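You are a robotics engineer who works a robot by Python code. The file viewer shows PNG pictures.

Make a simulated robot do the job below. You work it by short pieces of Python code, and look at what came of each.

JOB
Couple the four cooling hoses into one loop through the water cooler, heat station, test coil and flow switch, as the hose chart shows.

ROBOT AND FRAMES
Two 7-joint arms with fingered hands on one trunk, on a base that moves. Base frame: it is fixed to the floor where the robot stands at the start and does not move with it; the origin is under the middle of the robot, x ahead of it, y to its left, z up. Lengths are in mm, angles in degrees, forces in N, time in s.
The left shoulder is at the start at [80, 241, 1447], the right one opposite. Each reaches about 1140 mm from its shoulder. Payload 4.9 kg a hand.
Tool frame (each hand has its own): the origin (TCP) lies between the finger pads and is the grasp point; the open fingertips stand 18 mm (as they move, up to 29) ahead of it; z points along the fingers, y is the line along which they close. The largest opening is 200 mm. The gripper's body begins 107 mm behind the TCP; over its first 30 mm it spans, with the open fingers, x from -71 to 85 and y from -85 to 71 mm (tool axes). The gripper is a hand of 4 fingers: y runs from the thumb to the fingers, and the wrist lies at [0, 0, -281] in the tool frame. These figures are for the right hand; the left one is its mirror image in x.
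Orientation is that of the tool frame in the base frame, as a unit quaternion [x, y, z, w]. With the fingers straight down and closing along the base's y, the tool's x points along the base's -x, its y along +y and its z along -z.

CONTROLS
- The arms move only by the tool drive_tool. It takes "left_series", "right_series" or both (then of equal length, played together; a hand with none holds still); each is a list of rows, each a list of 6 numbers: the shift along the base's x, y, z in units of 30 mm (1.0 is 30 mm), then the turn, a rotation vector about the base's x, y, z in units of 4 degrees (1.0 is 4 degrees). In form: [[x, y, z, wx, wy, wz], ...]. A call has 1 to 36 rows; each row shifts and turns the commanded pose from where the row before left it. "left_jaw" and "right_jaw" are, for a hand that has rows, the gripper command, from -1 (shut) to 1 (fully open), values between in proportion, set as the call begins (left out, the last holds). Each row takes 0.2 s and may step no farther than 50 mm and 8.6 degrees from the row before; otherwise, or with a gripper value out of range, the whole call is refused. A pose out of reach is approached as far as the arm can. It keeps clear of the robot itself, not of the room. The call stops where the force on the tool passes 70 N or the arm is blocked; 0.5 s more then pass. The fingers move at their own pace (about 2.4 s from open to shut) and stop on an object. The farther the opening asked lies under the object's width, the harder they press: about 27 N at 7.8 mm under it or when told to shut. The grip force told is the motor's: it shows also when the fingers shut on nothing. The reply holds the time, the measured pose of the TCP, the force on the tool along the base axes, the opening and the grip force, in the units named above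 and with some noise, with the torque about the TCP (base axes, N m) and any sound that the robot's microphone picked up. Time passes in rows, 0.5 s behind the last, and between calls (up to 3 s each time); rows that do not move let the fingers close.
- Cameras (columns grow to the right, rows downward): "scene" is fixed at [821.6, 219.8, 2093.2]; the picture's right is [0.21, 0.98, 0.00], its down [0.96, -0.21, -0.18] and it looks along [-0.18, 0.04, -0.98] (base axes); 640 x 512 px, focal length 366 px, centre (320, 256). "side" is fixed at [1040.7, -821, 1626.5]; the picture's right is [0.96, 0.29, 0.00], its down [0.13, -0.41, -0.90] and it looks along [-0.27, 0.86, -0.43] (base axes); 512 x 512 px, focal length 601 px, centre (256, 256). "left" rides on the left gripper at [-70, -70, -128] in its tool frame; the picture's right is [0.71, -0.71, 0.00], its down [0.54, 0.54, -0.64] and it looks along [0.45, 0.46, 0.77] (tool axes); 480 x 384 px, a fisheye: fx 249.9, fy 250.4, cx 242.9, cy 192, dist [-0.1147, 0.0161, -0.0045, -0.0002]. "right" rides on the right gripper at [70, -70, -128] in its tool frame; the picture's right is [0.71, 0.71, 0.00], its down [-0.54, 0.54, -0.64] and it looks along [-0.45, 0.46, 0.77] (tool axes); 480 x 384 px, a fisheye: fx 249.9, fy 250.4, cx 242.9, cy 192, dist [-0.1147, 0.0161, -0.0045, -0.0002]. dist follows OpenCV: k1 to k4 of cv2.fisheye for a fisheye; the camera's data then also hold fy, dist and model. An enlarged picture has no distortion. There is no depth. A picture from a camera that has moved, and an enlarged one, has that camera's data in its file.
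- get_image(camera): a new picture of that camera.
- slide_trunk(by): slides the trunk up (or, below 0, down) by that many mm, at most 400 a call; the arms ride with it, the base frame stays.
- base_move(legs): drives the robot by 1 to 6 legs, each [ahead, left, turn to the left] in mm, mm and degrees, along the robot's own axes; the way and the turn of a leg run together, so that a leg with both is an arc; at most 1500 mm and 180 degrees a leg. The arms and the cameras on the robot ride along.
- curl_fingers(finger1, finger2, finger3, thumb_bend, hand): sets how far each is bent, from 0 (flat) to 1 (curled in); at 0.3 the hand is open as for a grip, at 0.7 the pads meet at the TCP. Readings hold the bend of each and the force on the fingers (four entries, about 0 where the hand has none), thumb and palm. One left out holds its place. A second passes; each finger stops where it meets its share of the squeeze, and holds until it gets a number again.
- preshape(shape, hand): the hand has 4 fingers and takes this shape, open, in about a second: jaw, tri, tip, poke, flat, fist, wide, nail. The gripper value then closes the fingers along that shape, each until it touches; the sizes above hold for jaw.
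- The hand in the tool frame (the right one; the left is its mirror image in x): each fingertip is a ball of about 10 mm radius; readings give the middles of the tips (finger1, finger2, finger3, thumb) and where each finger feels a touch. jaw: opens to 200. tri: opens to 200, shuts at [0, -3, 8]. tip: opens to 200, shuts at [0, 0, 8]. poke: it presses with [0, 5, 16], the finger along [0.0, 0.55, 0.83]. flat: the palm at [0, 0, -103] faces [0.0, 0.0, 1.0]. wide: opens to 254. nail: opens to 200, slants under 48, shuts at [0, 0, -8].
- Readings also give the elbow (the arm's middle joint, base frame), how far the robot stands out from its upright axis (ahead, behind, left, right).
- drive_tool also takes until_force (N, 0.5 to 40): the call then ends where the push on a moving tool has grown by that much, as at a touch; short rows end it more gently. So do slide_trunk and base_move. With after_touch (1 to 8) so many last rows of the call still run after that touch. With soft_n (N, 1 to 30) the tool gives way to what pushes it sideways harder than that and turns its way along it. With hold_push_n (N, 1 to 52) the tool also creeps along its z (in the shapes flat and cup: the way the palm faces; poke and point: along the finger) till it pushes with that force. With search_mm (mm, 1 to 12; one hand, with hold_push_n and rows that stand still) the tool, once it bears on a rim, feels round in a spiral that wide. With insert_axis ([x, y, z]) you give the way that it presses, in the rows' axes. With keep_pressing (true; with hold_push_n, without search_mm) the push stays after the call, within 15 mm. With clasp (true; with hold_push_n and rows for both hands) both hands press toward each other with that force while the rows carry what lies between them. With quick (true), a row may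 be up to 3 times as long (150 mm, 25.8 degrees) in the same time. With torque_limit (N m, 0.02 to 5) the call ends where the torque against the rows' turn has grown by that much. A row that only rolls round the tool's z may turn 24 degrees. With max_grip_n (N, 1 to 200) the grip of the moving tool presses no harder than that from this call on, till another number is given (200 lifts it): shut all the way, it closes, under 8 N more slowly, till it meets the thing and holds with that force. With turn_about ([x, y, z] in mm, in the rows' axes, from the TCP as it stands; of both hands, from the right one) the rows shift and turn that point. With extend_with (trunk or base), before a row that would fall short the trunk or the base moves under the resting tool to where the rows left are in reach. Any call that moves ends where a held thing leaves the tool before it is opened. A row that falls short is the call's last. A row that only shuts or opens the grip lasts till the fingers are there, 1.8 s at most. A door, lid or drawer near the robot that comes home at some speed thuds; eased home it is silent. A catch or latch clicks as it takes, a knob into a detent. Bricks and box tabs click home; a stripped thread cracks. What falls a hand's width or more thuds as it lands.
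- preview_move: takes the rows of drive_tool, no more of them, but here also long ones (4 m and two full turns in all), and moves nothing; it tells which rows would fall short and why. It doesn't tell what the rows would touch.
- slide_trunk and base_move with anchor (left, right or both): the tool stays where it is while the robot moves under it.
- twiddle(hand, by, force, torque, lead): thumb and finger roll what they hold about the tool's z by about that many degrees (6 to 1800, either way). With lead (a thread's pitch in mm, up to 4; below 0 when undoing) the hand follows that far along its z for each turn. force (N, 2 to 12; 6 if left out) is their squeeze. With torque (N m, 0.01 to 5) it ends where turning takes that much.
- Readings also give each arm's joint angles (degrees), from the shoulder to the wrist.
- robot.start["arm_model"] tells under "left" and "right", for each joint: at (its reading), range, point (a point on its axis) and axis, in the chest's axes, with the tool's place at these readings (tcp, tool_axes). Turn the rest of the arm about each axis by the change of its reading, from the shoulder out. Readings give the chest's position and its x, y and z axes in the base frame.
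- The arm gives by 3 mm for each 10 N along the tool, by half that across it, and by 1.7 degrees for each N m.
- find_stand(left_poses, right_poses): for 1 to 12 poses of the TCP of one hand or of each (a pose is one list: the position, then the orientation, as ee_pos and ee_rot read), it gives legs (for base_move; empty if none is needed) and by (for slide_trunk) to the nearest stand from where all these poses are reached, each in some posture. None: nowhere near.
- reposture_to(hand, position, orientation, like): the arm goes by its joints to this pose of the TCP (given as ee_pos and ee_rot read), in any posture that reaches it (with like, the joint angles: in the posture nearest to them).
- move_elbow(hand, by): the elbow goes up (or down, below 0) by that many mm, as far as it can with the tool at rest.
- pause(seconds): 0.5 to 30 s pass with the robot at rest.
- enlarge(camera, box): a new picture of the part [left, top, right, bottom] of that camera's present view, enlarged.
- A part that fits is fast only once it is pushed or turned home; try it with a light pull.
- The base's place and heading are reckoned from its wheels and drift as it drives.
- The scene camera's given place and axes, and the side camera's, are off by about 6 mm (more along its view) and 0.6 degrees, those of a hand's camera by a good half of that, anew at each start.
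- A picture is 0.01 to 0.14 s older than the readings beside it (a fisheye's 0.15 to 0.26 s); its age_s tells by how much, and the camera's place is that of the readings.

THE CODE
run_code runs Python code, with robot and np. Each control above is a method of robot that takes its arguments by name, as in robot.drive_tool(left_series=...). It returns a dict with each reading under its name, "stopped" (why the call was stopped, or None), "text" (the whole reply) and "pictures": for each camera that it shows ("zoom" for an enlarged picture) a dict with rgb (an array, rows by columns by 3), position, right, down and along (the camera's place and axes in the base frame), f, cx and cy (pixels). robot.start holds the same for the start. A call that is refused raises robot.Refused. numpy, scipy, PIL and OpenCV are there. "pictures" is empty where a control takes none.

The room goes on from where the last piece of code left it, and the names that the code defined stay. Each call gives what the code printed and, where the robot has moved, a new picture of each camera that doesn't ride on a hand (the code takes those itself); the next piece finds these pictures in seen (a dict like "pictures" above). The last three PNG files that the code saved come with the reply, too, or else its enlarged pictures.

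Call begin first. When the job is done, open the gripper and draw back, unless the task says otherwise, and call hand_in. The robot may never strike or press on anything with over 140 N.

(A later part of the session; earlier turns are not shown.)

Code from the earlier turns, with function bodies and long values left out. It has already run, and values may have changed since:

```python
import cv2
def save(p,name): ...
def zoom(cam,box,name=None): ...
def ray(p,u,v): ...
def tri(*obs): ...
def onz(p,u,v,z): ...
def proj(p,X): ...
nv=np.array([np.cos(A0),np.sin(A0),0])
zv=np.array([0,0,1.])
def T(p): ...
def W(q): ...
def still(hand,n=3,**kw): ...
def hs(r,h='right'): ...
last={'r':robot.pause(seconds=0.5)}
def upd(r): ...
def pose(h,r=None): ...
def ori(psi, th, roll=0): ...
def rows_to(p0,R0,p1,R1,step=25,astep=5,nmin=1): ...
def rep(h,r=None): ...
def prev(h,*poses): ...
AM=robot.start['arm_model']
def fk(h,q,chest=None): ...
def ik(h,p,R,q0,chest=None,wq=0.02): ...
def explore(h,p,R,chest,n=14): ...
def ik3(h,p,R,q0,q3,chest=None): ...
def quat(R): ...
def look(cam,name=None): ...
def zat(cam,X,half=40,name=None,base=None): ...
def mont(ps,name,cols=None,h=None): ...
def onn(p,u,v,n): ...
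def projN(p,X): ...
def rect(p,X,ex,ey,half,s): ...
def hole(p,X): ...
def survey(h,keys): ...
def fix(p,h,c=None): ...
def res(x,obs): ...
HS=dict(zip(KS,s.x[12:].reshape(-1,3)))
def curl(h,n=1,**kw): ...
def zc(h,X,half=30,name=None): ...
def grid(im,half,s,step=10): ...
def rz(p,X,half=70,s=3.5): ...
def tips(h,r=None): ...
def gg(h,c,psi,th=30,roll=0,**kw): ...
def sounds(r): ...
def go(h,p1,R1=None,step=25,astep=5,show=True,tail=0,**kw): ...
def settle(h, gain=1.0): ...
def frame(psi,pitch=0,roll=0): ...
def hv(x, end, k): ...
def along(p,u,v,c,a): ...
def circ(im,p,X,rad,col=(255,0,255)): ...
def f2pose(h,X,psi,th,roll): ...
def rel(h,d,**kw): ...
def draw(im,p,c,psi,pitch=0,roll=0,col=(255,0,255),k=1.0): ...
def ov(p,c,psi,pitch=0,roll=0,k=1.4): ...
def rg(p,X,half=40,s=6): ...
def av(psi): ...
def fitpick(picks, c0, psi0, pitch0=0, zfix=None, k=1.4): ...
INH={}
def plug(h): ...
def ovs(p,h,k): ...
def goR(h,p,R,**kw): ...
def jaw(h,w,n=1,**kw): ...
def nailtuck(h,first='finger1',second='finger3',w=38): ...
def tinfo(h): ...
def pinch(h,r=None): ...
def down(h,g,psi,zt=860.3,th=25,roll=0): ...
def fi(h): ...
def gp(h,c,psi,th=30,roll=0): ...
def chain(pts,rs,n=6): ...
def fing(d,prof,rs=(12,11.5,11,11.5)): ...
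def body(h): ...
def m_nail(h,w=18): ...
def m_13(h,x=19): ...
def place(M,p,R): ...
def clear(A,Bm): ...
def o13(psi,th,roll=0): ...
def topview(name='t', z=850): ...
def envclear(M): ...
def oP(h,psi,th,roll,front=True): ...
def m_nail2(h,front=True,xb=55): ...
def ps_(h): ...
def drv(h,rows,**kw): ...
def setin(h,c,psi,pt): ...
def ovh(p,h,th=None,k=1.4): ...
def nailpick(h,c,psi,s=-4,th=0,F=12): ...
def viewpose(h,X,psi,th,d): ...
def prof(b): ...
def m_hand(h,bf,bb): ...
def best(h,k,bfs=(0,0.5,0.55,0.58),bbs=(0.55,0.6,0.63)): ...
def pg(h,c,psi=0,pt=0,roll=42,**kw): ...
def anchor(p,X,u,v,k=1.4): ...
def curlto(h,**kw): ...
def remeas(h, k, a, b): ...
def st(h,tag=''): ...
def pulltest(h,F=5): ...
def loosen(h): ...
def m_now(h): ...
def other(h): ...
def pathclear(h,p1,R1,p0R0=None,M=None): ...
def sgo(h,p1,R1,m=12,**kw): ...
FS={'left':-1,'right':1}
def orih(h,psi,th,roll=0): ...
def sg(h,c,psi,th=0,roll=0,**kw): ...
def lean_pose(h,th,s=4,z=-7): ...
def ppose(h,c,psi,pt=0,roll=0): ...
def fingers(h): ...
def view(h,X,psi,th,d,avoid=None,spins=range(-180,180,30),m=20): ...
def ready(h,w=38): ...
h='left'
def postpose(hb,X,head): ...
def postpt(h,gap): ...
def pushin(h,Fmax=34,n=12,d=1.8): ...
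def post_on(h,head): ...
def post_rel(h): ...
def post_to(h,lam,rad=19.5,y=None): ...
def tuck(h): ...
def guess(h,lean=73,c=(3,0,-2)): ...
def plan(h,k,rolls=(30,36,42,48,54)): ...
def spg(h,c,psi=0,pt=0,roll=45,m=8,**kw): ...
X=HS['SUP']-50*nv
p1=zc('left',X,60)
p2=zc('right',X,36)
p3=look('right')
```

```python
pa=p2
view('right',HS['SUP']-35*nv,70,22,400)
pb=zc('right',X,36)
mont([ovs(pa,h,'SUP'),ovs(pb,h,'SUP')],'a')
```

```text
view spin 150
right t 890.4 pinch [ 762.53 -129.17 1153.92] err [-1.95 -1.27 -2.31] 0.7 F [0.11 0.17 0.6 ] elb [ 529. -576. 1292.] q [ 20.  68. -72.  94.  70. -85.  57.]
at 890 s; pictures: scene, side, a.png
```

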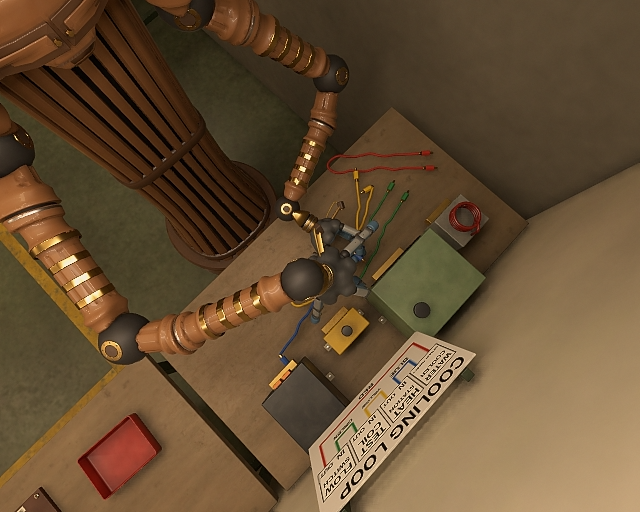

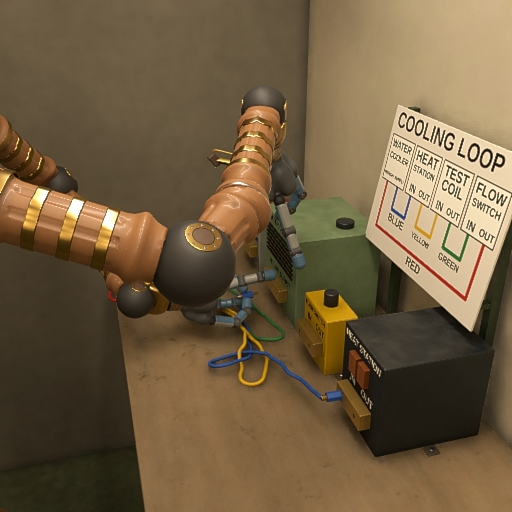

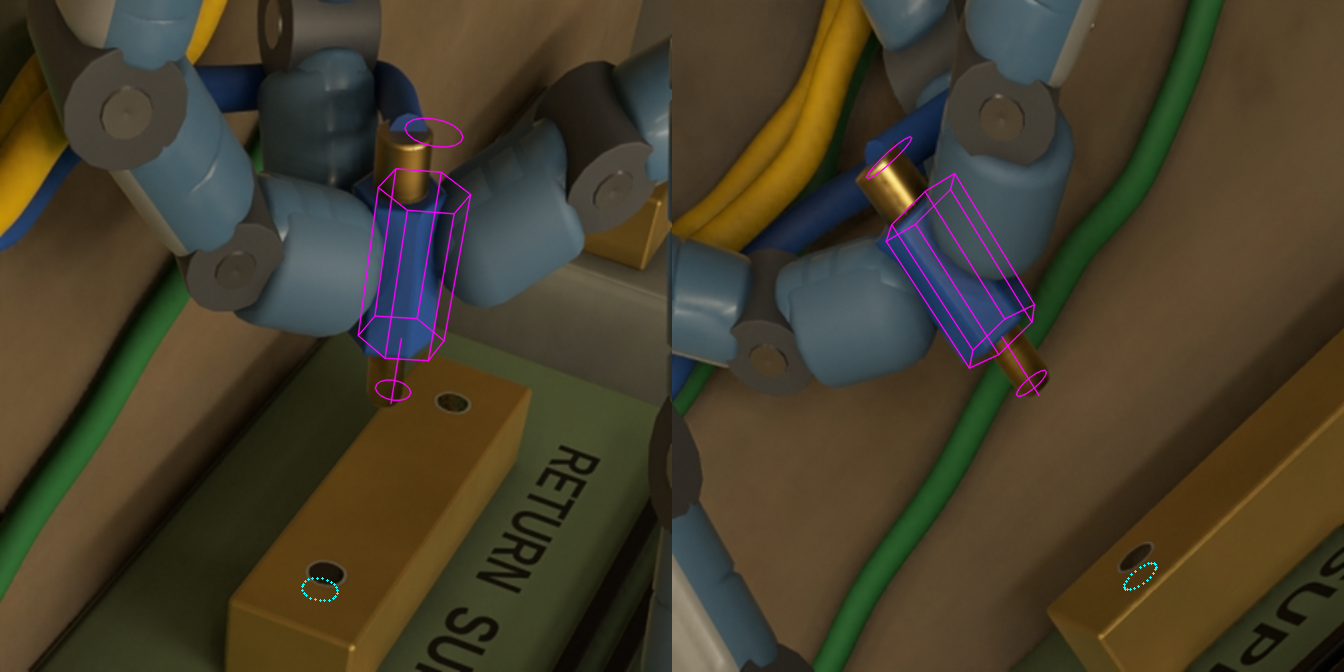

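```python
def remeas2(h,k,views):
    picks=[]
    for p,hole,tip,ring in views:
        q=anchor(p,HS[k],*hole) if hole else p
        if tip:picks.append((q,*tip,24))
        if ring:picks.append((q,*ring,-24))
    old=plug(h);c1,psi1,pt1=fitpick(picks,*old)
    print('  old',T(old[0]),old[1:],'tip off hole',T(c1+28*frame(psi1,pt1)[:,0]-HS[k]));setin(h,c1,psi1,pt1)
remeas2(h,'SUP',[(pa,(326,573),(386,391),(403,131)),(pb,(463,557),(359,381),(208,164)),(p1,(428,261),None,(315,543))])
plan(h,'SUP',(40,43,46,49,52))
```

```text
camera shift [ 3.19 -2.39 -0.36]
  camera shift [ 3.89 -1.74  1.15]
  camera shift [-0.54 -1.08 -1.18]
fit [748.91 -22.46 913.92] [1.31 4.99] res 0.56
  old [743.76 -20.94 918.1 ] (np.float64(0.24898237664715736), np.float64(-0.2584982196563905)) tip off hole [-45.21  -1.4    9.36]
in hand [-3.26  4.03  3.47] [ 0.34 -0.08  0.94] lean 70.0
40 [('cool', -4.5), ('b3', 7.0), ('table', 21.7)] [  56.   51. -122.  100.  -33.  -70.  -30.] 0.0 elbow [ 347.  268. 1148.]
43 [('cool', 0.6), ('b3', 6.8), ('table', 20.8)] [  55.   51. -122.  100.  -33.  -71.  -33.] 0.0 elbow [ 352.  265. 1149.]
46 [('cool', 5.6), ('b3', 6.7), ('table', 17.8)] [  54.   51. -122.   99.  -34.  -73.  -35.] 0.0 elbow [ 357.  261. 1149.]
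49 [('b3', 6.7), ('cool', 10.4), ('table', 14.8)] [  53.   51. -122.   99.  -34.  -74.  -37.] 0.0 elbow [ 361.  258. 1150.]
52 [('b3', 6.7), ('table', 12.0), ('cool', 14.8)] [  52.   51. -122.   98.  -34.  -76.  -39.] 0.0 elbow [ 365.  254. 1150.]
at 890 s; pictures: none, as the robot has not moved
```

```python
pg(h,HS['SUP']-50*nv,roll=50,step=8,astep=3);pg(h,HS['SUP']-34*nv,roll=50,step=4,tail=1);settle(h,0.7)
X=HS['SUP']-22*nv
pb=zc('right',X,26);p1=zc('left',X,60)
mont([ovs(p1,h,'SUP'),ovs(pb,h,'SUP')],'a');st(h)
```

```text
left t 891.6 plug [769.22 -20.37 910.56] 0.2 -0.1 F [-0.91 -2.87  2.6 ] fing [0.0, 22.6, 0.0, 0.0, 24.5, 0.0] elb [ 338.  271. 1146.] q [  57.   51. -126.  104.  -36.  -78.  -38.]
left t 892.7 plug [786.14 -20.53 909.05] -0.1 -0.4 F [-2.78 -1.89  4.  ] fing [0.0, 23.3, 0.0, 0.0, 25.1, 0.0] elb [ 346.  265. 1148.] q [  56.   51. -124.  102.  -35.  -77.  -38.]
settle [-1.96 -0.14  2.16] -> [-2.04  0.28  0.76] 0.57
 depth -8.1 lat [0.27 0.75] F [-3.66 -0.13  5.3 ] fing [0.0, 23.8, 0.0, 0.1, 25.6, 0.0] [-1.0, 15.9, -6.8] [-0.8, -12.7, -10.8]
at 894 s; pictures: scene, side, a.png
```

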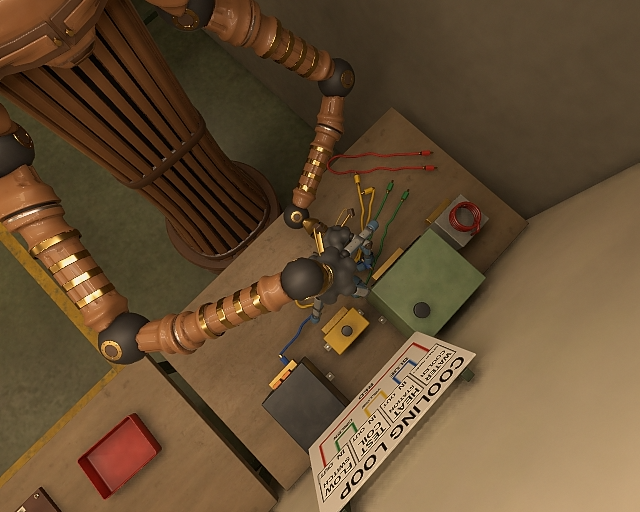

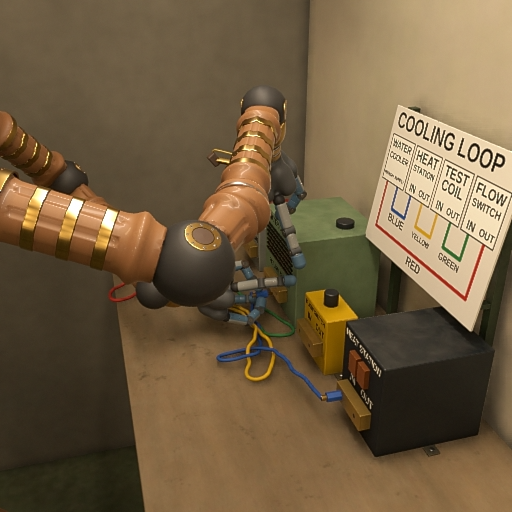

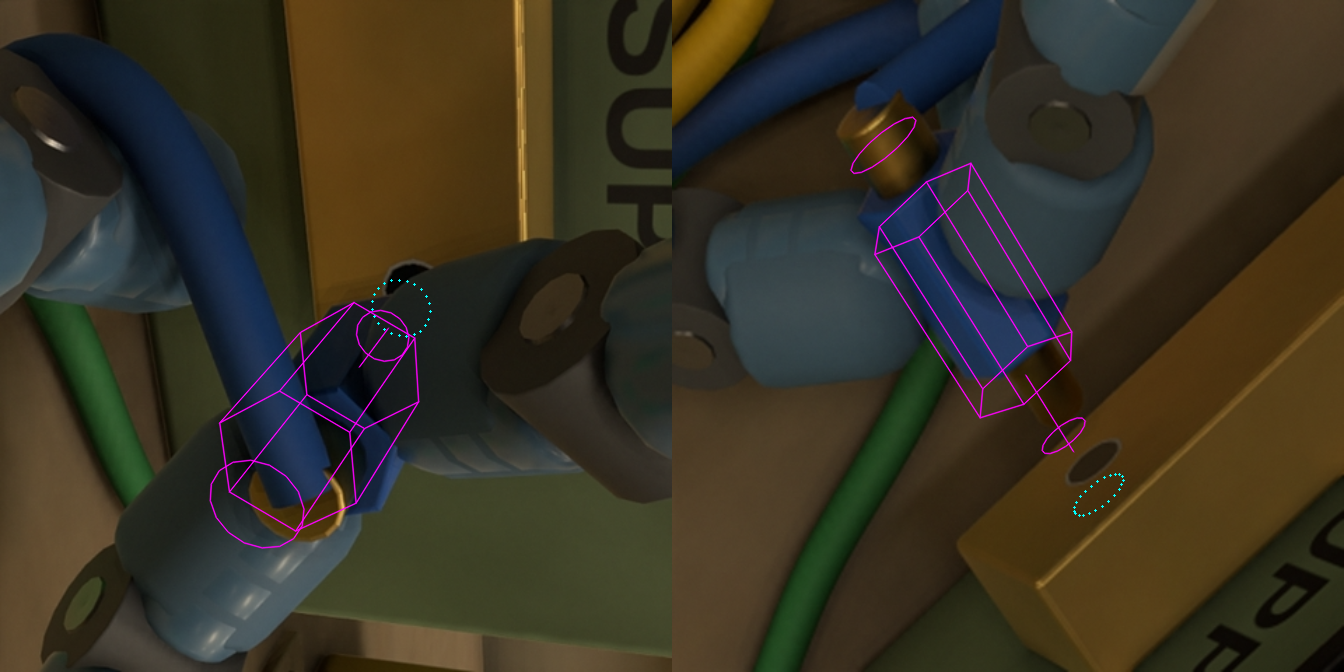

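```python
view('right',HS['SUP']-35*nv,70,72,400)
pa=zc('right',X,26);p3=zc('right',X-40*nv-[0,0,30],70)
mont([ovs(pa,h,'SUP'),cv2.resize(p3['rgb'],None,fx=1.4,fy=1.4)],'a');st(h)
```

```text
view spin -120
right t 898.5 pinch [ 690.57 -263.13  974.37] err [ 0.6   2.18 -1.79] 0.8 F [-0.42  0.27 -0.2 ] elb [ 186. -524. 1008.] q [ 67.   8. -70. 100.  74. -72.  81.]
 depth -7.8 lat [0.23 0.56] F [-5.5   1.07  6.7 ] fing [0.0, 24.0, 0.0, 0.1, 25.7, 0.0] [-1.0, 15.9, -6.8] [-0.8, -12.7, -10.8]
at 898 s; pictures: scene, side, a.png
```

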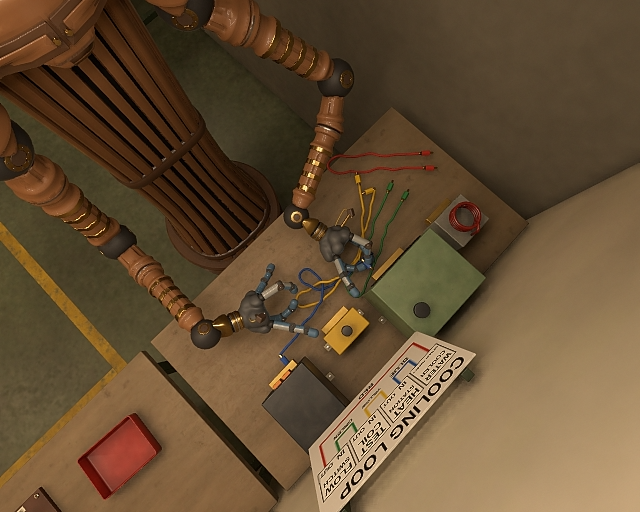

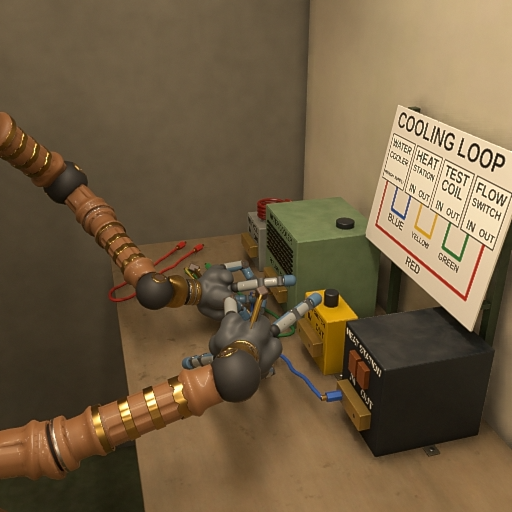

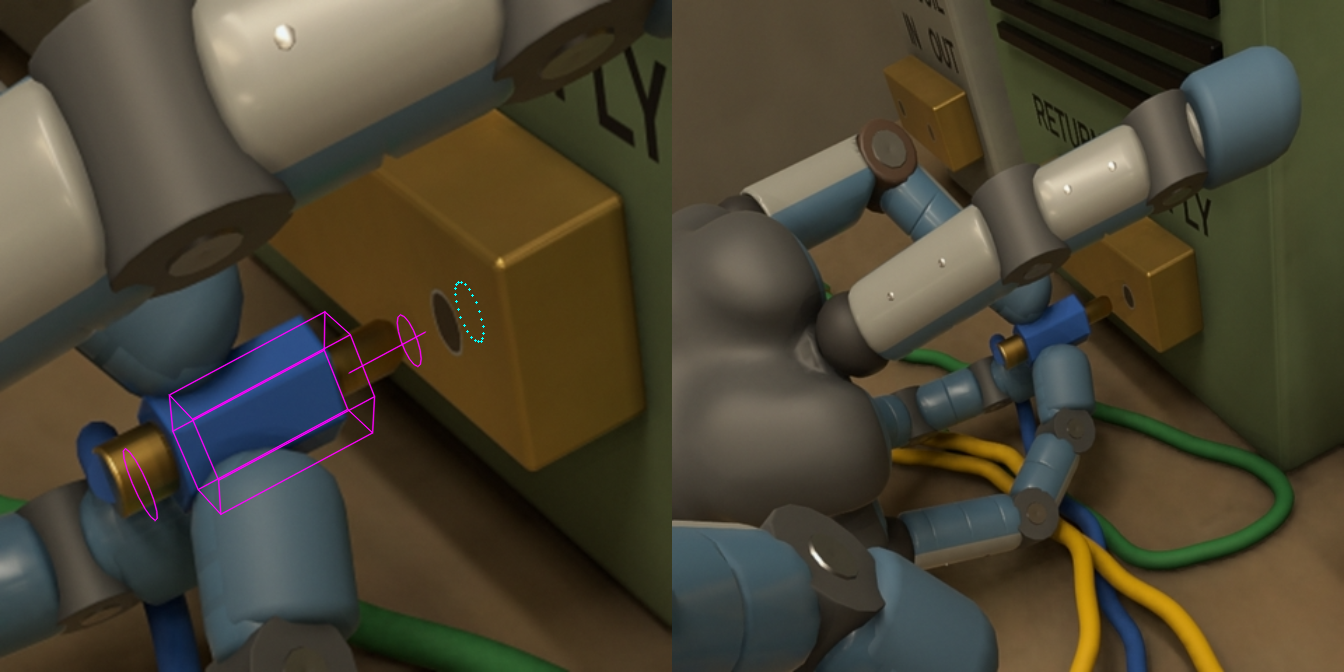

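```python
F0=T(last['r']['left_ft_force']) if 'left_mean force' not in last['r'] else T(last['r']['left_mean force'])
r=rel(h,[16,0,-0.5],step=1,until_force=7,show=False);upd(robot.pause(seconds=0.5));st(h)
pa=zc('right',X,26);mont([ovs(pa,h,'SUP')],'a')
```

```text
depth 4.7 lat [-0.29  0.84] F [-10.1    1.16   6.8 ] fing [0.0, 24.8, 0.0, 0.0, 26.1, 0.0] [-2.6, 16.4, -7.2] [-0.8, -12.7, -10.8]
at 903 s; pictures: scene, side, a.png
```

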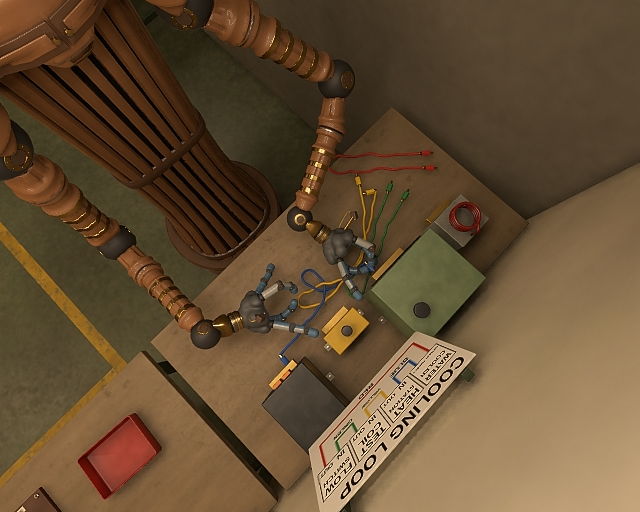

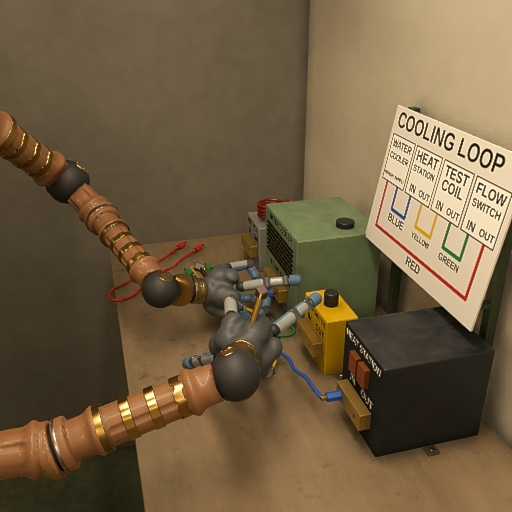

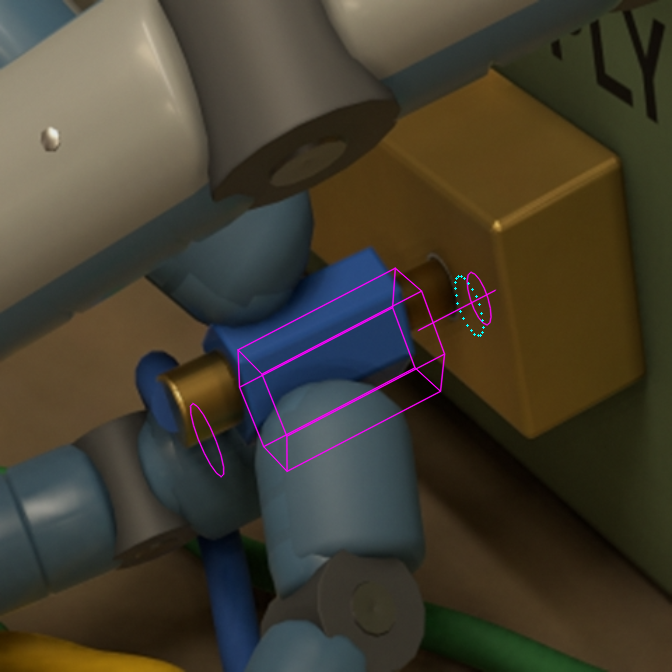

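```python
def pushin(h,Fmax=34,n=14,d=1.8,F0=(0,0,0)):
    for i in range(n):
        F=T(last['r'].get(h+'_mean force',last['r'][h+'_ft_force']))-np.array(F0)
        dd=d if F[0]>-16 else 1.2
        r=rel(h,[dd,np.clip(F[1]*0.12,-0.6,0.6),np.clip(F[2]*0.12,-0.6,0.6)],step=1.0,tail=2,show=False);st(h,str(i))
        if T(r[h+'_mean force'])[0]-F0[0]<-Fmax or 'snap' in r['text'] or 'click' in r['text'] or r['stopped']:break
    return r
r=pushin(h,F0=(-5,1,6.5),Fmax=30)
pa=zc('right',X,26);mont([ovs(pa,h,'SUP')],'a')
```

```text
0 depth 8.7 lat [-0.    1.35] F [-10.23  -0.24   6.  ] fing [0.1, 24.8, 0.1, 0.1, 26.4, 0.0] [-2.6, 16.4, -7.2] [-0.8, -12.7, -10.8]
1 depth 8.7 lat [0.21 1.26] F [-9.15 -0.72  5.85] fing [0.0, 25.1, 0.1, 0.1, 26.2, 0.0] [-2.6, 16.4, -7.2] [-0.8, -12.7, -10.8]
2 depth 10.4 lat [-0.75 -0.05] F [-13.94   0.57   6.42] fing [0.1, 25.9, 0.1, 0.0, 27.9, 0.0] [-2.6, 16.4, -7.2] [-0.8, -12.7, -10.8]
3 depth 10.2 lat [-0.84 -0.45] F [-15.94   1.28   6.14] fing [0.0, 26.5, 0.1, 0.0, 28.9, 0.0] [-2.6, 16.4, -7.2] [0.1, -13.1, -10.4]
4 depth 10.6 lat [-0.83 -0.66] F [-18.08  -0.04   6.9 ] fing [0.0, 26.8, 0.0, 0.0, 29.4, 0.0] [-2.6, 16.4, -7.2] [-0.4, -11.7, -10.7]
5 depth 11.8 lat [-1.09  0.84] F [-21.42   0.18   5.37] fing [0.1, 28.3, 0.1, 0.0, 29.8, 0.1] [-3.7, 15.8, -8.3] [-0.4, -11.7, -10.7]
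6 depth 12.1 lat [-1.19  1.33] F [-23.39   1.69   7.54] fing [0.0, 28.1, 0.0, 0.0, 31.2, 0.1] [-3.7, 15.8, -8.3] [-0.4, -11.7, -10.7]
7 depth 12.8 lat [-0.44  0.34] F [-24.87   1.1    6.38] fing [0.0, 31.6, 0.1, 0.0, 32.3, 0.1] [-3.7, 15.8, -8.3] [-0.2, -11.4, -12.1]
8 depth 13.0 lat [-0.61  0.34] F [-26.66   2.13   5.85] fing [0.0, 31.8, 0.1, 0.0, 32.7, 0.1] [-4.6, 15.7, -8.4] [-0.2, -11.4, -12.1]
9 depth 13.4 lat [-2.55  0.03] F [-28.71   0.87   6.24] fing [0.0, 32.1, 0.1, 0.1, 32.6, 0.0] [-4.6, 15.7, -8.4] [-0.2, -11.4, -12.1]
10 depth 15.4 lat [-1.21  0.13] F [-30.29   1.9    6.5 ] fing [0.0, 32.3, 0.1, 0.1, 33.0, 0.0] [-4.6, 15.7, -8.4] [-0.2, -11.4, -12.1]
11 depth 15.5 lat [-2.29 -0.28] F [-33.72   2.04   7.21] fing [0.0, 32.3, 0.1, 0.1, 33.3, 0.0] [-4.8, 16.6, -7.9] [0.0, -11.0, -12.2]
12 depth 15.8 lat [-2.38 -0.38] F [-33.52   2.76   9.55] fing [0.0, 32.0, 0.0, 0.0, 34.3, 0.1] [-4.8, 16.6, -7.9] [0.0, -11.0, -12.2]
  >> ['heard: snap']
13 depth 18.9 lat [-2.36  0.52] F [-31.87   1.6    9.03] fing [0.0, 32.9, 0.1, 0.0, 33.6, 0.0] [-4.8, 16.6, -7.9] [0.0, -11.0, -12.2]
at 916 s; pictures: scene, side, a.png
```

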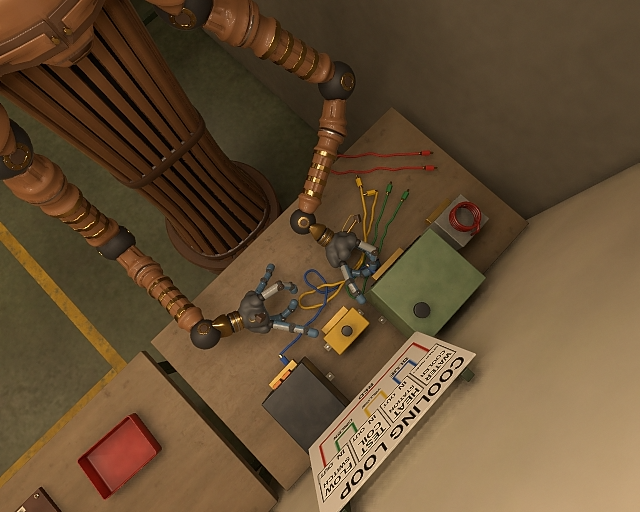

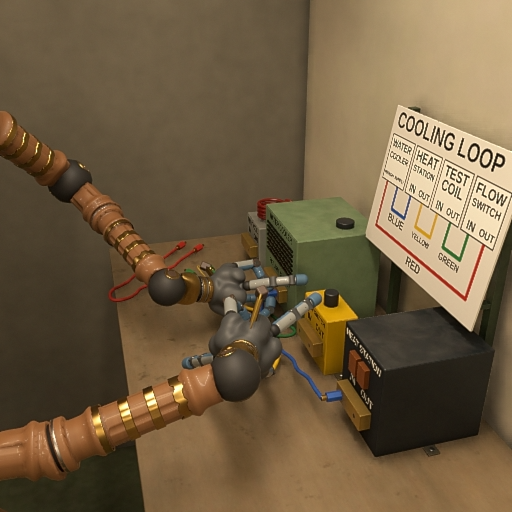

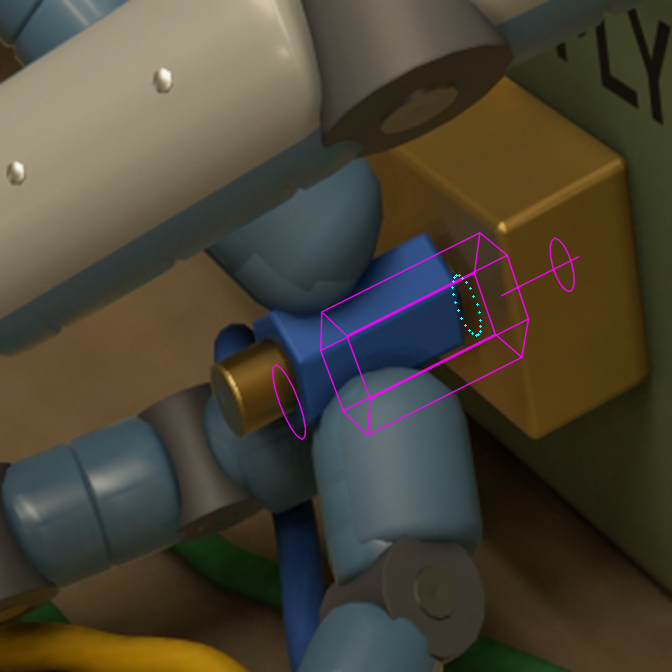

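```python
pulltest(h,8)
pa=zc('right',X,26)
rel(h,[2.5,0,0],step=1.5,tail=1,show=False);st(h,'neutral')
curl(h,1,finger2=0.6,thumb_bend=0.56);hs(last['r'],h);st(h,'open')
pb=zc('right',X,40)
mont([pa,pb],'a')
```

```text
pull depth 13.4 lat [0.27 0.37] F [ 8.29 -1.81  2.39] fing [0.0, 19.4, 0.1, 0.0, 19.8, 0.0] [-0.4, 15.4, -6.5] [0.1, -14.6, -9.7]
neutral depth 13.7 lat [0.25 0.37] F [ 4.77 -2.38  1.9 ] fing [0.0, 20.3, 0.1, 0.1, 20.6, 0.0] [-0.4, 15.4, -6.5] [0.1, -14.6, -9.7]
fingers [0.61, 0.64, 0.0, 0.56] [[-33.1, 2.0, 7.3], [0.7, 27.5, 3.1], [139.4, 0.0, -9.6], [0.0, -44.0, 7.7]] [0.1, 0.1, 0.1, 0.1, 0.0, 0.0] w 42.2 F 0.1
open depth 11.2 lat [ 0.41 -0.44] F [ 0.16 -0.54  3.04] fing [0.1, 0.1, 0.1, 0.1, 0.0, 0.0] [0.7, 27.5, 3.1] [0.0, -44.0, 7.7]
at 924 s; pictures: scene, side, a.png
```

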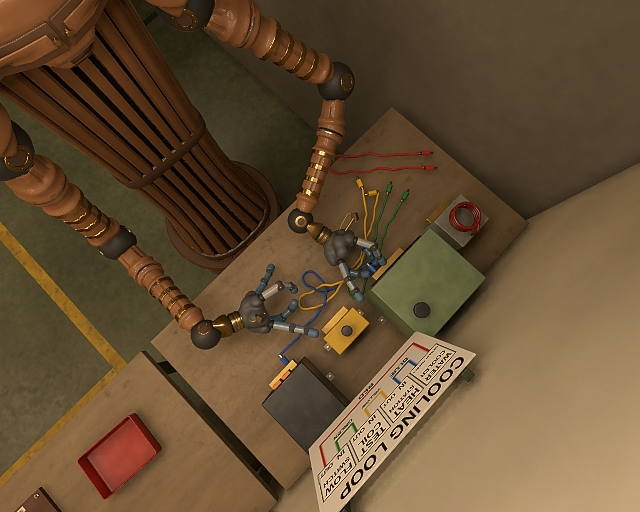

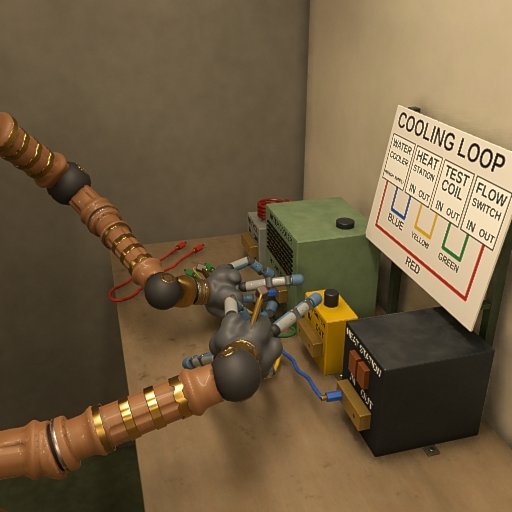

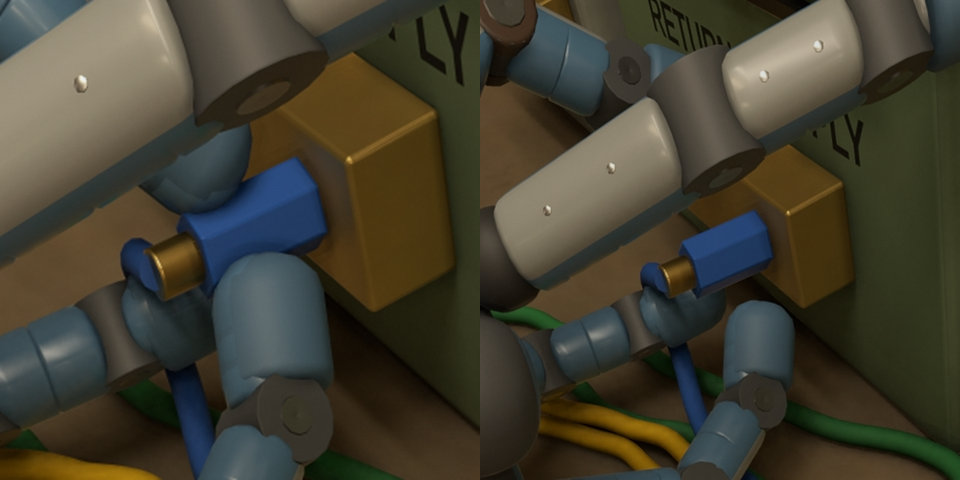

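```python
rel(h,[-25,0,5],step=5,until_force=8)
rel(h,[-30,0,12],step=6,until_force=8)
pb=zc('right',X-30*nv,60)
mont([pb],'a')
```

```text
left t 925.9 pinch [785.18 -16.06 917.31] err [-1.9  -0.03 -2.45] 0.3 F [ 1.77 -1.5  -0.1 ] elb [ 343.  265. 1141.] q [  56.   50. -125.  103.  -36.  -77.  -38.]
left t 928.5 pinch [756.49 -18.1  931.25] err [-1.61 -1.72  0.25] 0.3 F [-0.58 -0.34 -0.6 ] elb [ 331.  276. 1146.] q [  59.   51. -128.  108.  -37.  -81.  -40.]
at 929 s; pictures: scene, side, a.png
```

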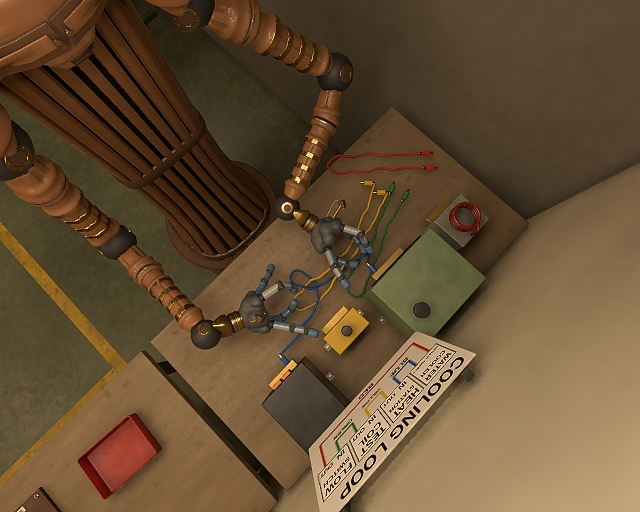

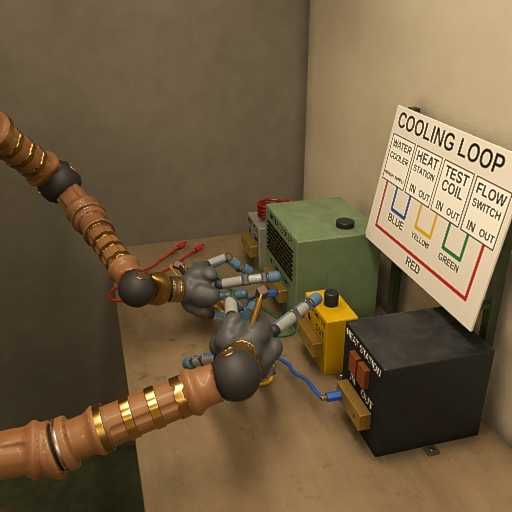

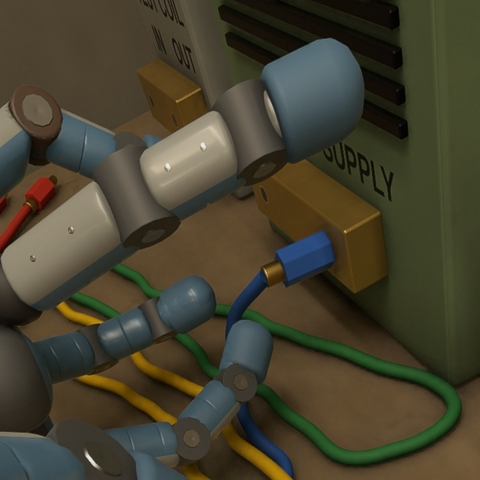

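```python
rel(h,[-40,0,110],step=15)
ready('left')
sg('right',W([600,-450,1080]),80)
sg('left',W([600,200,1130]),10)
topview('t')
```

```text
left t 930.6 pinch [ 718.25  -16.76 1041.75] err [ 0.15 -0.38  0.75] 0.3 F [-0.16 -0.25 -0.1 ] elb [ 332.  311. 1176.] q [  62.   56. -126.  126.  -32.  -90.  -49.]
right t 941.9 pinch [ 598.5  -448.57 1077.5 ] err [-1.33  1.6  -2.3 ] 0.5 F [-0.02 -0.58 -1.2 ] elb [ 376. -801. 1296.] q [ 57.  70. -91. 123.  73. -99.  74.]
left t 946.5 pinch [ 600.38  199.41 1131.05] err [ 0.19 -1.22  1.  ] 0.2 F [ 0.08  0.31 -0.2 ] elb [ 257.  428. 1328.] q [  79.   74.  -85.  120.   78. -102.  -40.]
at 947 s; pictures: scene, side, t.png
```

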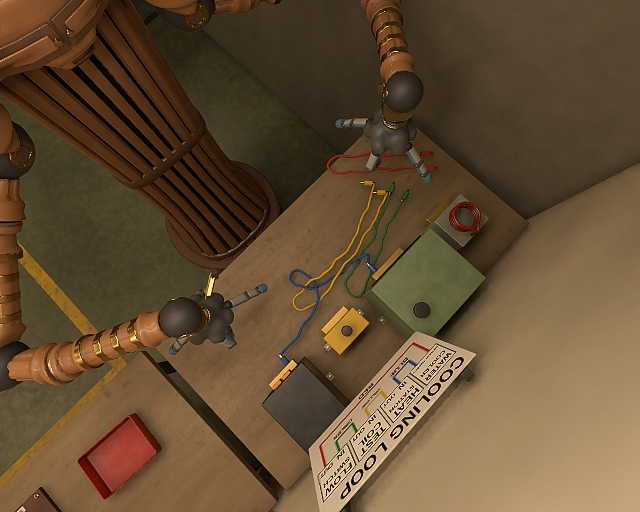

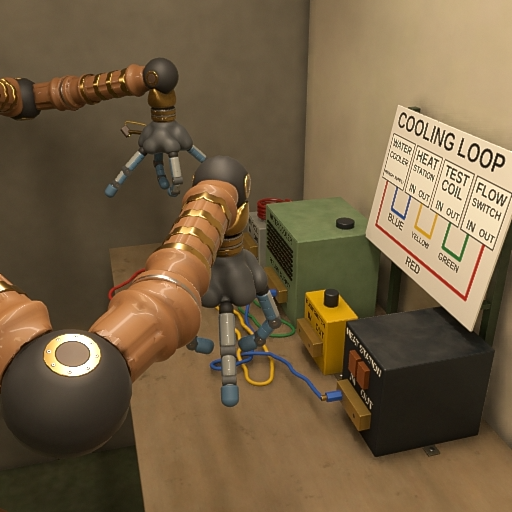

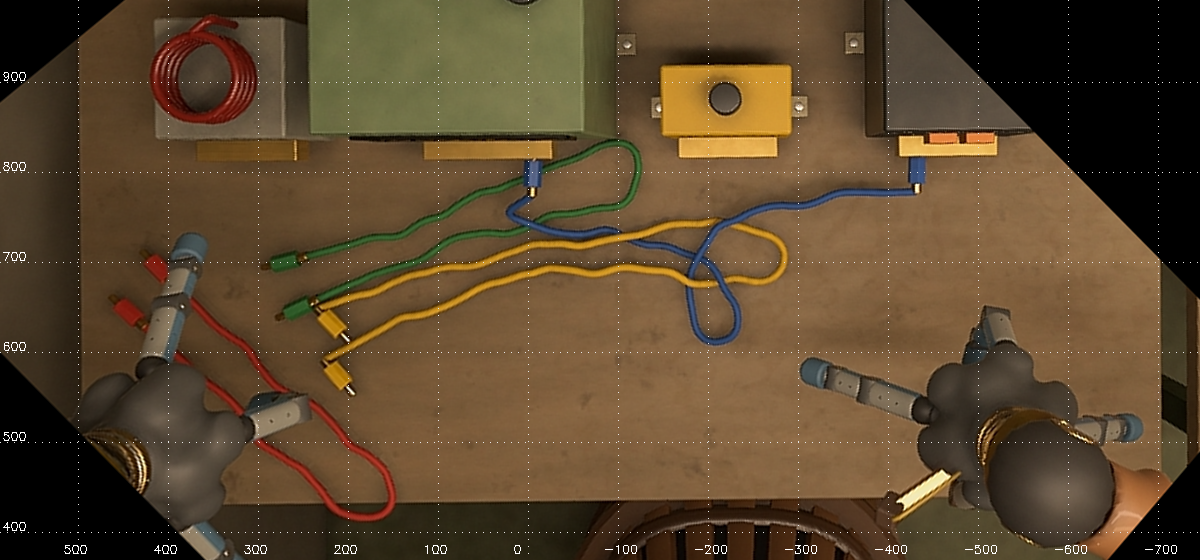

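```python
sg('right',W([640,-300,1080]),80)
X=W([700,-190,855])
pa=zc('right',X,70);pb=zat('scene',X,40);pc=zat('side',X,60)
mont([pa,pb,pc],'a')
```

```text
right t 949.0 pinch [ 638.89 -297.84 1077.8 ] err [-0.93  2.31 -2.  ] 0.5 F [ 0.1   0.53 -0.5 ] elb [ 484. -681. 1293.] q [  36.   70.  -87.  112.   72. -100.   84.]
at 949 s; pictures: scene, side, a.png
```

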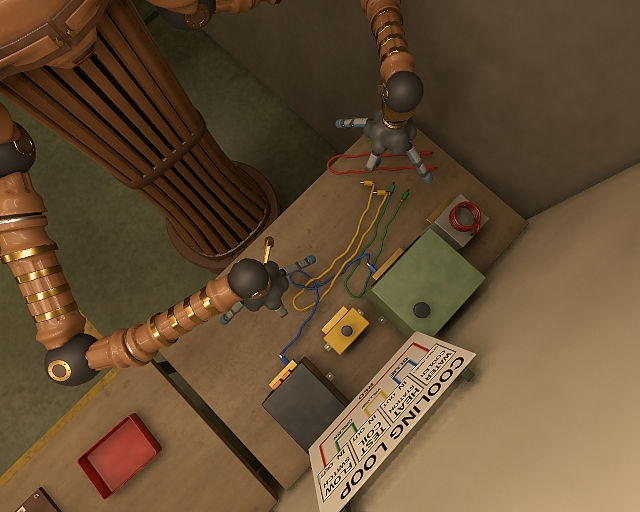

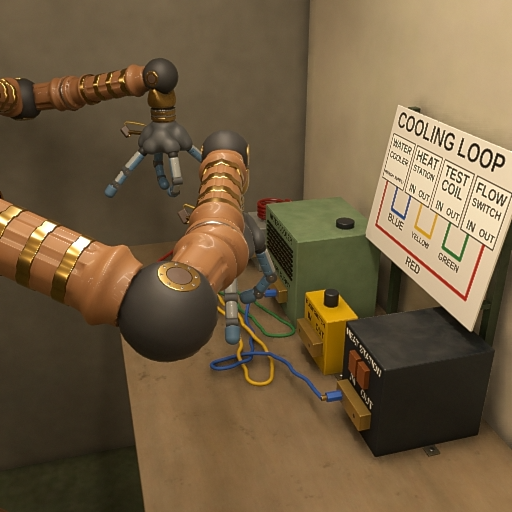

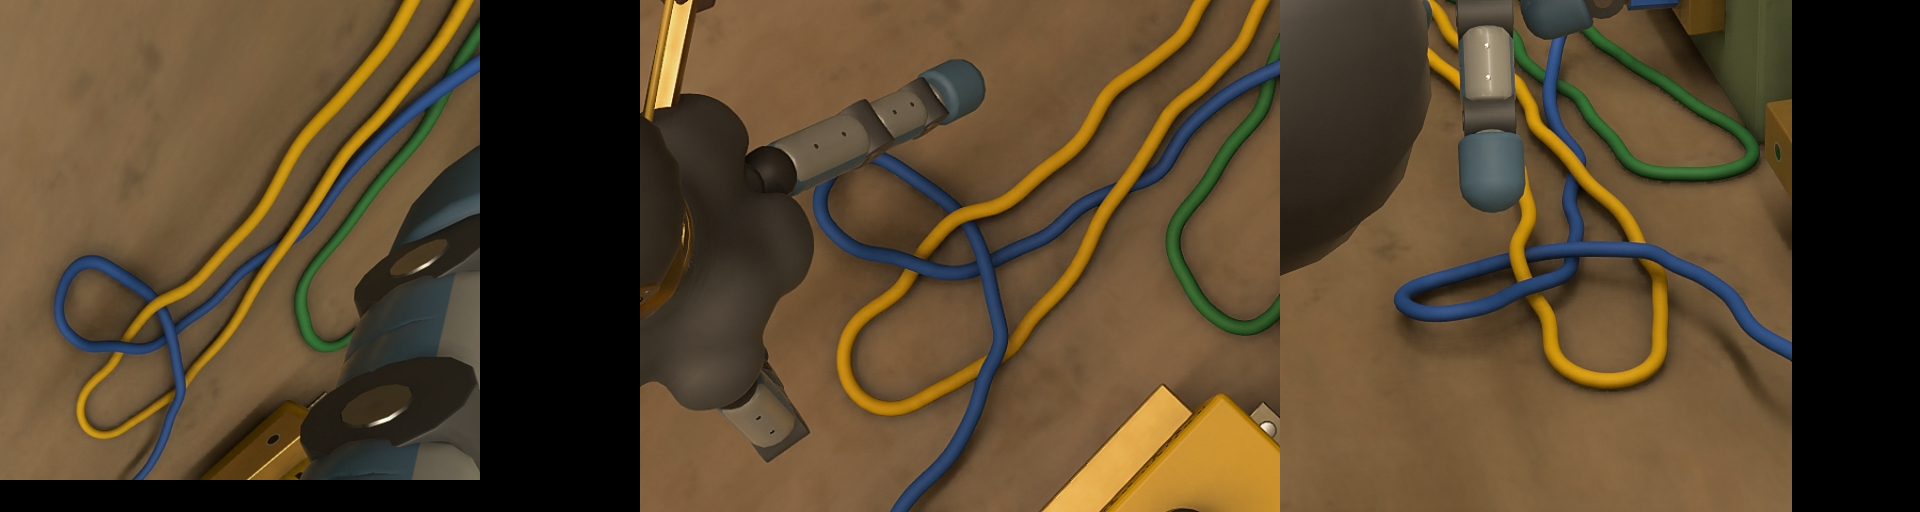

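```python
h='left';FS[h]=-1;guess(h,70,(3,0,0))
print(AM[h]['range'],T(last['r']['chest position']),last['r'].get('trunk travel'))
ch=(np.array(last['r']['chest position']),np.array(last['r']['chest axes']).T)
for dz in (0,-150):
    print('dz',dz);explore(h,*ppose(h,HS['heatOUT']-14*nv,0,0,-42),(ch[0]+[0,0,dz],ch[1]),8)
sg('right',W([600,-450,1080]),80)
c=W([633,212,857]);psi=-143
sg(h,c+[0,0,150],-150);sg(h,c+[0,0,50],-143)
p1=zc('left',c,50);mont([ov(p1,c,psi),cv2.resize(zat('scene',c,25)['rgb'],(672,672))],'a')
```

```text
[[-107.0, 107.0], [-66.0, 124.0], [-147.0, 147.0], [2.0, 147.0], [-164.0, 164.0], [-115.0, 115.0], [-172.0, 172.0]] [  50.77 -221.84 1446.5 ] None
dz 0
   [-72.  60. 107.  35.  -8.  45. -11.] margin 33 elbow [ 277. -338. 1213.]
   [-73.  55.  89.  35.  16.  46. -19.] margin 33 elbow [ 268. -324. 1188.]
   [-60.  41.  21.  35. -96. -60. 146.] margin 26 elbow [ 297. -257. 1132.]
   [-42.  42. -34.  35. -56. -73. 150.] margin 22 elbow [ 352. -221. 1137.]
   [-40.  43. -40.  35. -52. -74. 151.] margin 21 elbow [ 358. -219. 1140.]
   [ -39.   68. -136.   35. -144.   78.   -2.] margin 11 elbow [ 420. -264. 1252.]
dz -150
   [-57.  35.   7.  64. -74. -69. 120.] margin 46 elbow [ 288. -228.  955.]
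   [-29.  42. -47.  64. 135.  86. -50.] margin 29 elbow [ 391. -167.  982.]
   [-87.  64.  95.  64.  26.  32. -39.] margin 20 elbow [ 185. -385. 1101.]
   [ 93. -57. -98.  64.  47.  37. -51.] margin 9 elbow [ 186. -361. 1058.]
   [ 93. -64. -86.  64.  28.  32. -41.] margin 2 elbow [ 185. -382. 1096.]
right t 950.9 pinch [ 599.34 -449.62 1076.1 ] err [-0.46  0.56 -3.7 ] 0.6 F [ 0.08 -0.05 -0.3 ] elb [ 379. -802. 1294.] q [ 58.  70. -91. 123.  72. -99.  74.]
left t 952.6 pinch [ 631.6   212.75 1003.75] err [-1.38  0.11 -3.3 ] 0.3 F [-0.06  0.64  0.2 ] elb [ 265.  409. 1275.] q [ 78.  68. -96. 110.  68. -92. -26.]
left t 954.3 pinch [631.59 212.67 906.35] err [-1.29  0.06 -0.7 ] 0.3 F [-0.14 -0.03 -1.  ] elb [ 259.  388. 1229.] q [  78.   62. -102.  104.   60.  -86.  -22.]
at 954 s; pictures: scene, side, a.png
```

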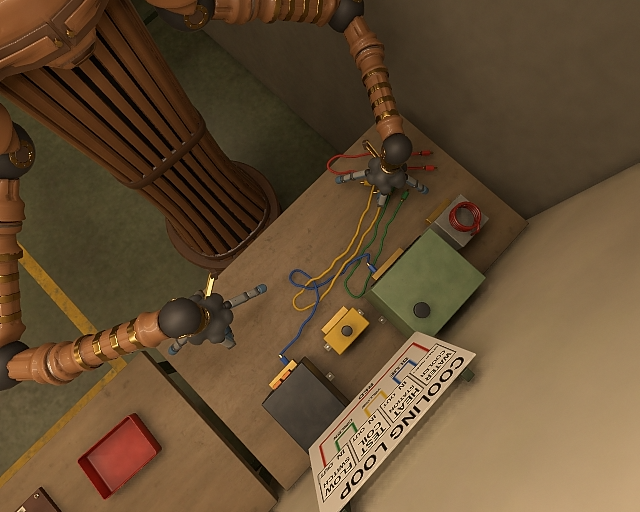

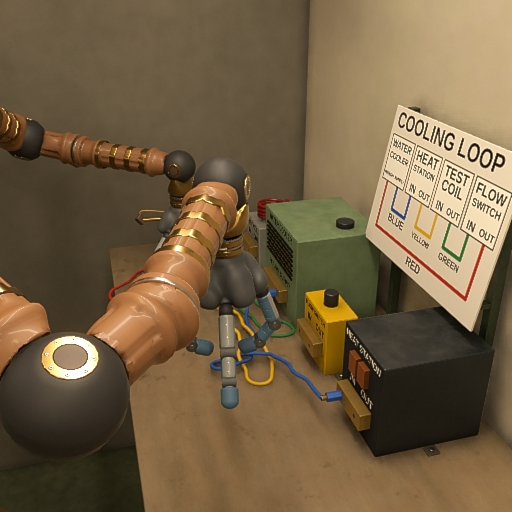

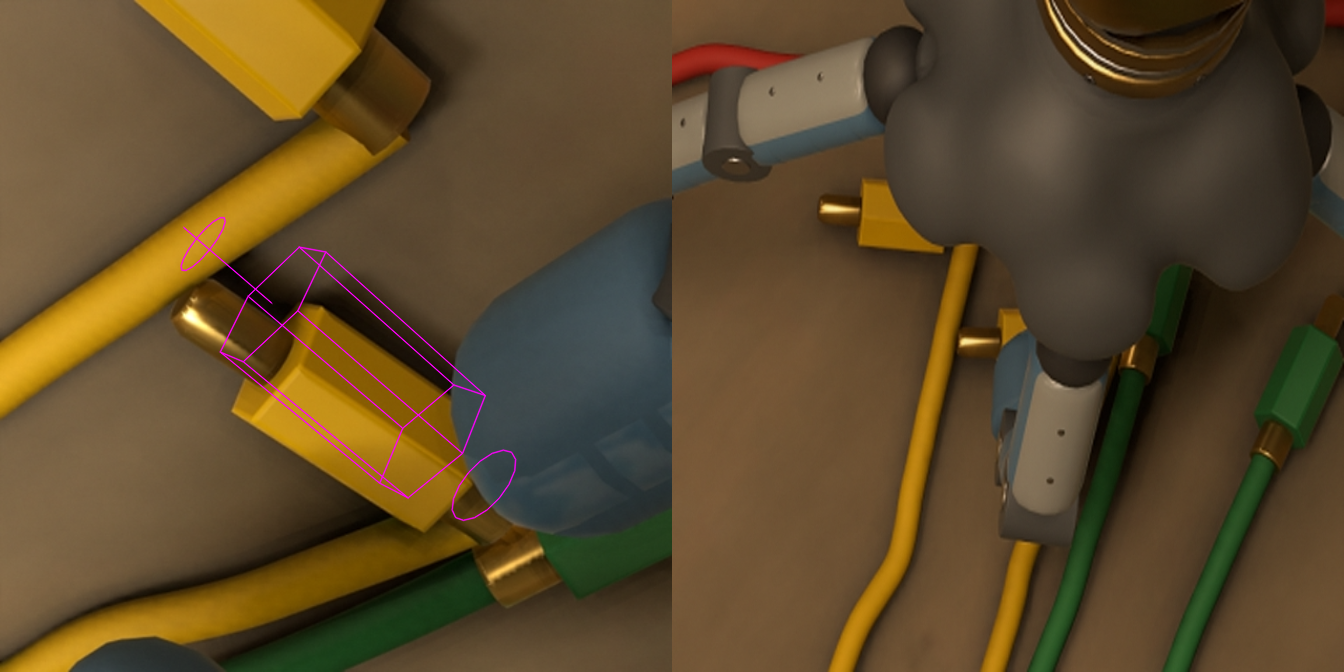

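```python
c,psi,_=fitpick([(p1,203,308,24),(p1,492,524,-24)],c,psi,zfix=857)
def onz(p,u,v,z,k=1.4):
    o,d=ray(p,u/k,v/k);return o+d*(z-o[2])/d[2]
def polypts(p,px,z,r):
    P=[onz(p,u,v,z) for u,v in px];out=[]
    for a,b in zip(P[:-1],P[1:]): out+=[np.r_[a+(b-a)*s,r] for s in np.linspace(0,1,10)]
    return out or [np.r_[P[0],r]]
OB=np.array(polypts(p1,[(470,535),(300,590),(100,645),(0,690)],853,4)+polypts(p1,[(480,585),(250,665)],853,4)+polypts(p1,[(520,570),(620,540),(720,510)],857,9)+polypts(p1,[(385,130),(200,245),(0,380)],853,4)+polypts(p1,[(400,110),(300,40)],857,7))
def tipclear(c,psi,dpsi,s,w):
    g=c+s*av(psi);y=np.cross(zv,av(psi+dpsi));return [round(float((np.linalg.norm(OB[:,:2]-(g+sg_*(w/2+9.6)*y)[:2],axis=1)-OB[:,3]-10).min()),1) for sg_ in(1,-1)]
for dpsi in(0,-8,-15):
    print(dpsi,[(s,w,tipclear(c,psi,dpsi,s,w)) for s in(-4,-2) for w in (28,32)])
```

```text
fit [639.89 211.16 857.03] [-139.31   -0.54] res 0.37
0 [(-4, 28, [-2.7, 11.6]), (-4, 32, [-3.8, 10.9]), (-2, 28, [-1.0, 9.7]), (-2, 32, [-2.1, 9.0])]
-8 [(-4, 28, [0.2, 14.8]), (-4, 32, [-0.6, 14.4]), (-2, 28, [1.9, 12.9]), (-2, 32, [1.2, 12.5])]
-15 [(-4, 28, [2.9, 13.6]), (-4, 32, [2.4, 14.0]), (-2, 28, [4.7, 15.4]), (-2, 32, [4.1, 15.6])]
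at 954 s; pictures: none, as the robot has not moved
```

```python
def pick2(h,c,psi,dpsi=0,s=-4,w=32,F=14):
    jaw(h,w,3,max_grip_n=200)
    g=c+s*av(psi);nailpick(h,g,psi+dpsi,s=0,F=F)
pick2(h,c,psi,-12,-4.5,28)
p1=zc('left',pinch(h),60);mont([ovh(p1,h,0)],'a')
```

```text
settle [-3.3  -1.93  1.4 ] -> [3.4  1.23 0.2 ] 0.24
settle [1.96 1.21 0.4 ] -> [ 1.28 -0.02  0.4 ] 0.22
  >> ["stopped in row 8 (left hand): the force on the tool changed by as much as was asked; the commanded pose now lies on the row's line, as far along as the tool got"]
tips z [863.2 858.9 864.7 860. ] off [ 0.94 -0.37  2.42] [0.1, 0.0, 0.1, 0.0, 0.0, 0.0]
left tips [0.2, 15.9, -9.2] [0.1, -16.3, -7.8] F [0.1, 3.3, 0.0, 0.1, 3.1, 0.1] w 16.0 touch [None, [-1.6, 9.8, -11.2], None, [1.1, -10.4, -7.4]] ext [-0.5  -0.03 -0.5 ]
left tips [0.2, 14.9, -10.4] [-0.4, -15.3, -7.8] F [0.1, 10.8, 0.0, 0.0, 10.7, 0.0] w 14.2 touch [None, [-1.1, 8.1, -11.2], None, [0.9, -8.9, -7.8]] ext [-0.03 -0.14 -0.29]
at 968 s; pictures: scene, side, a.png
```

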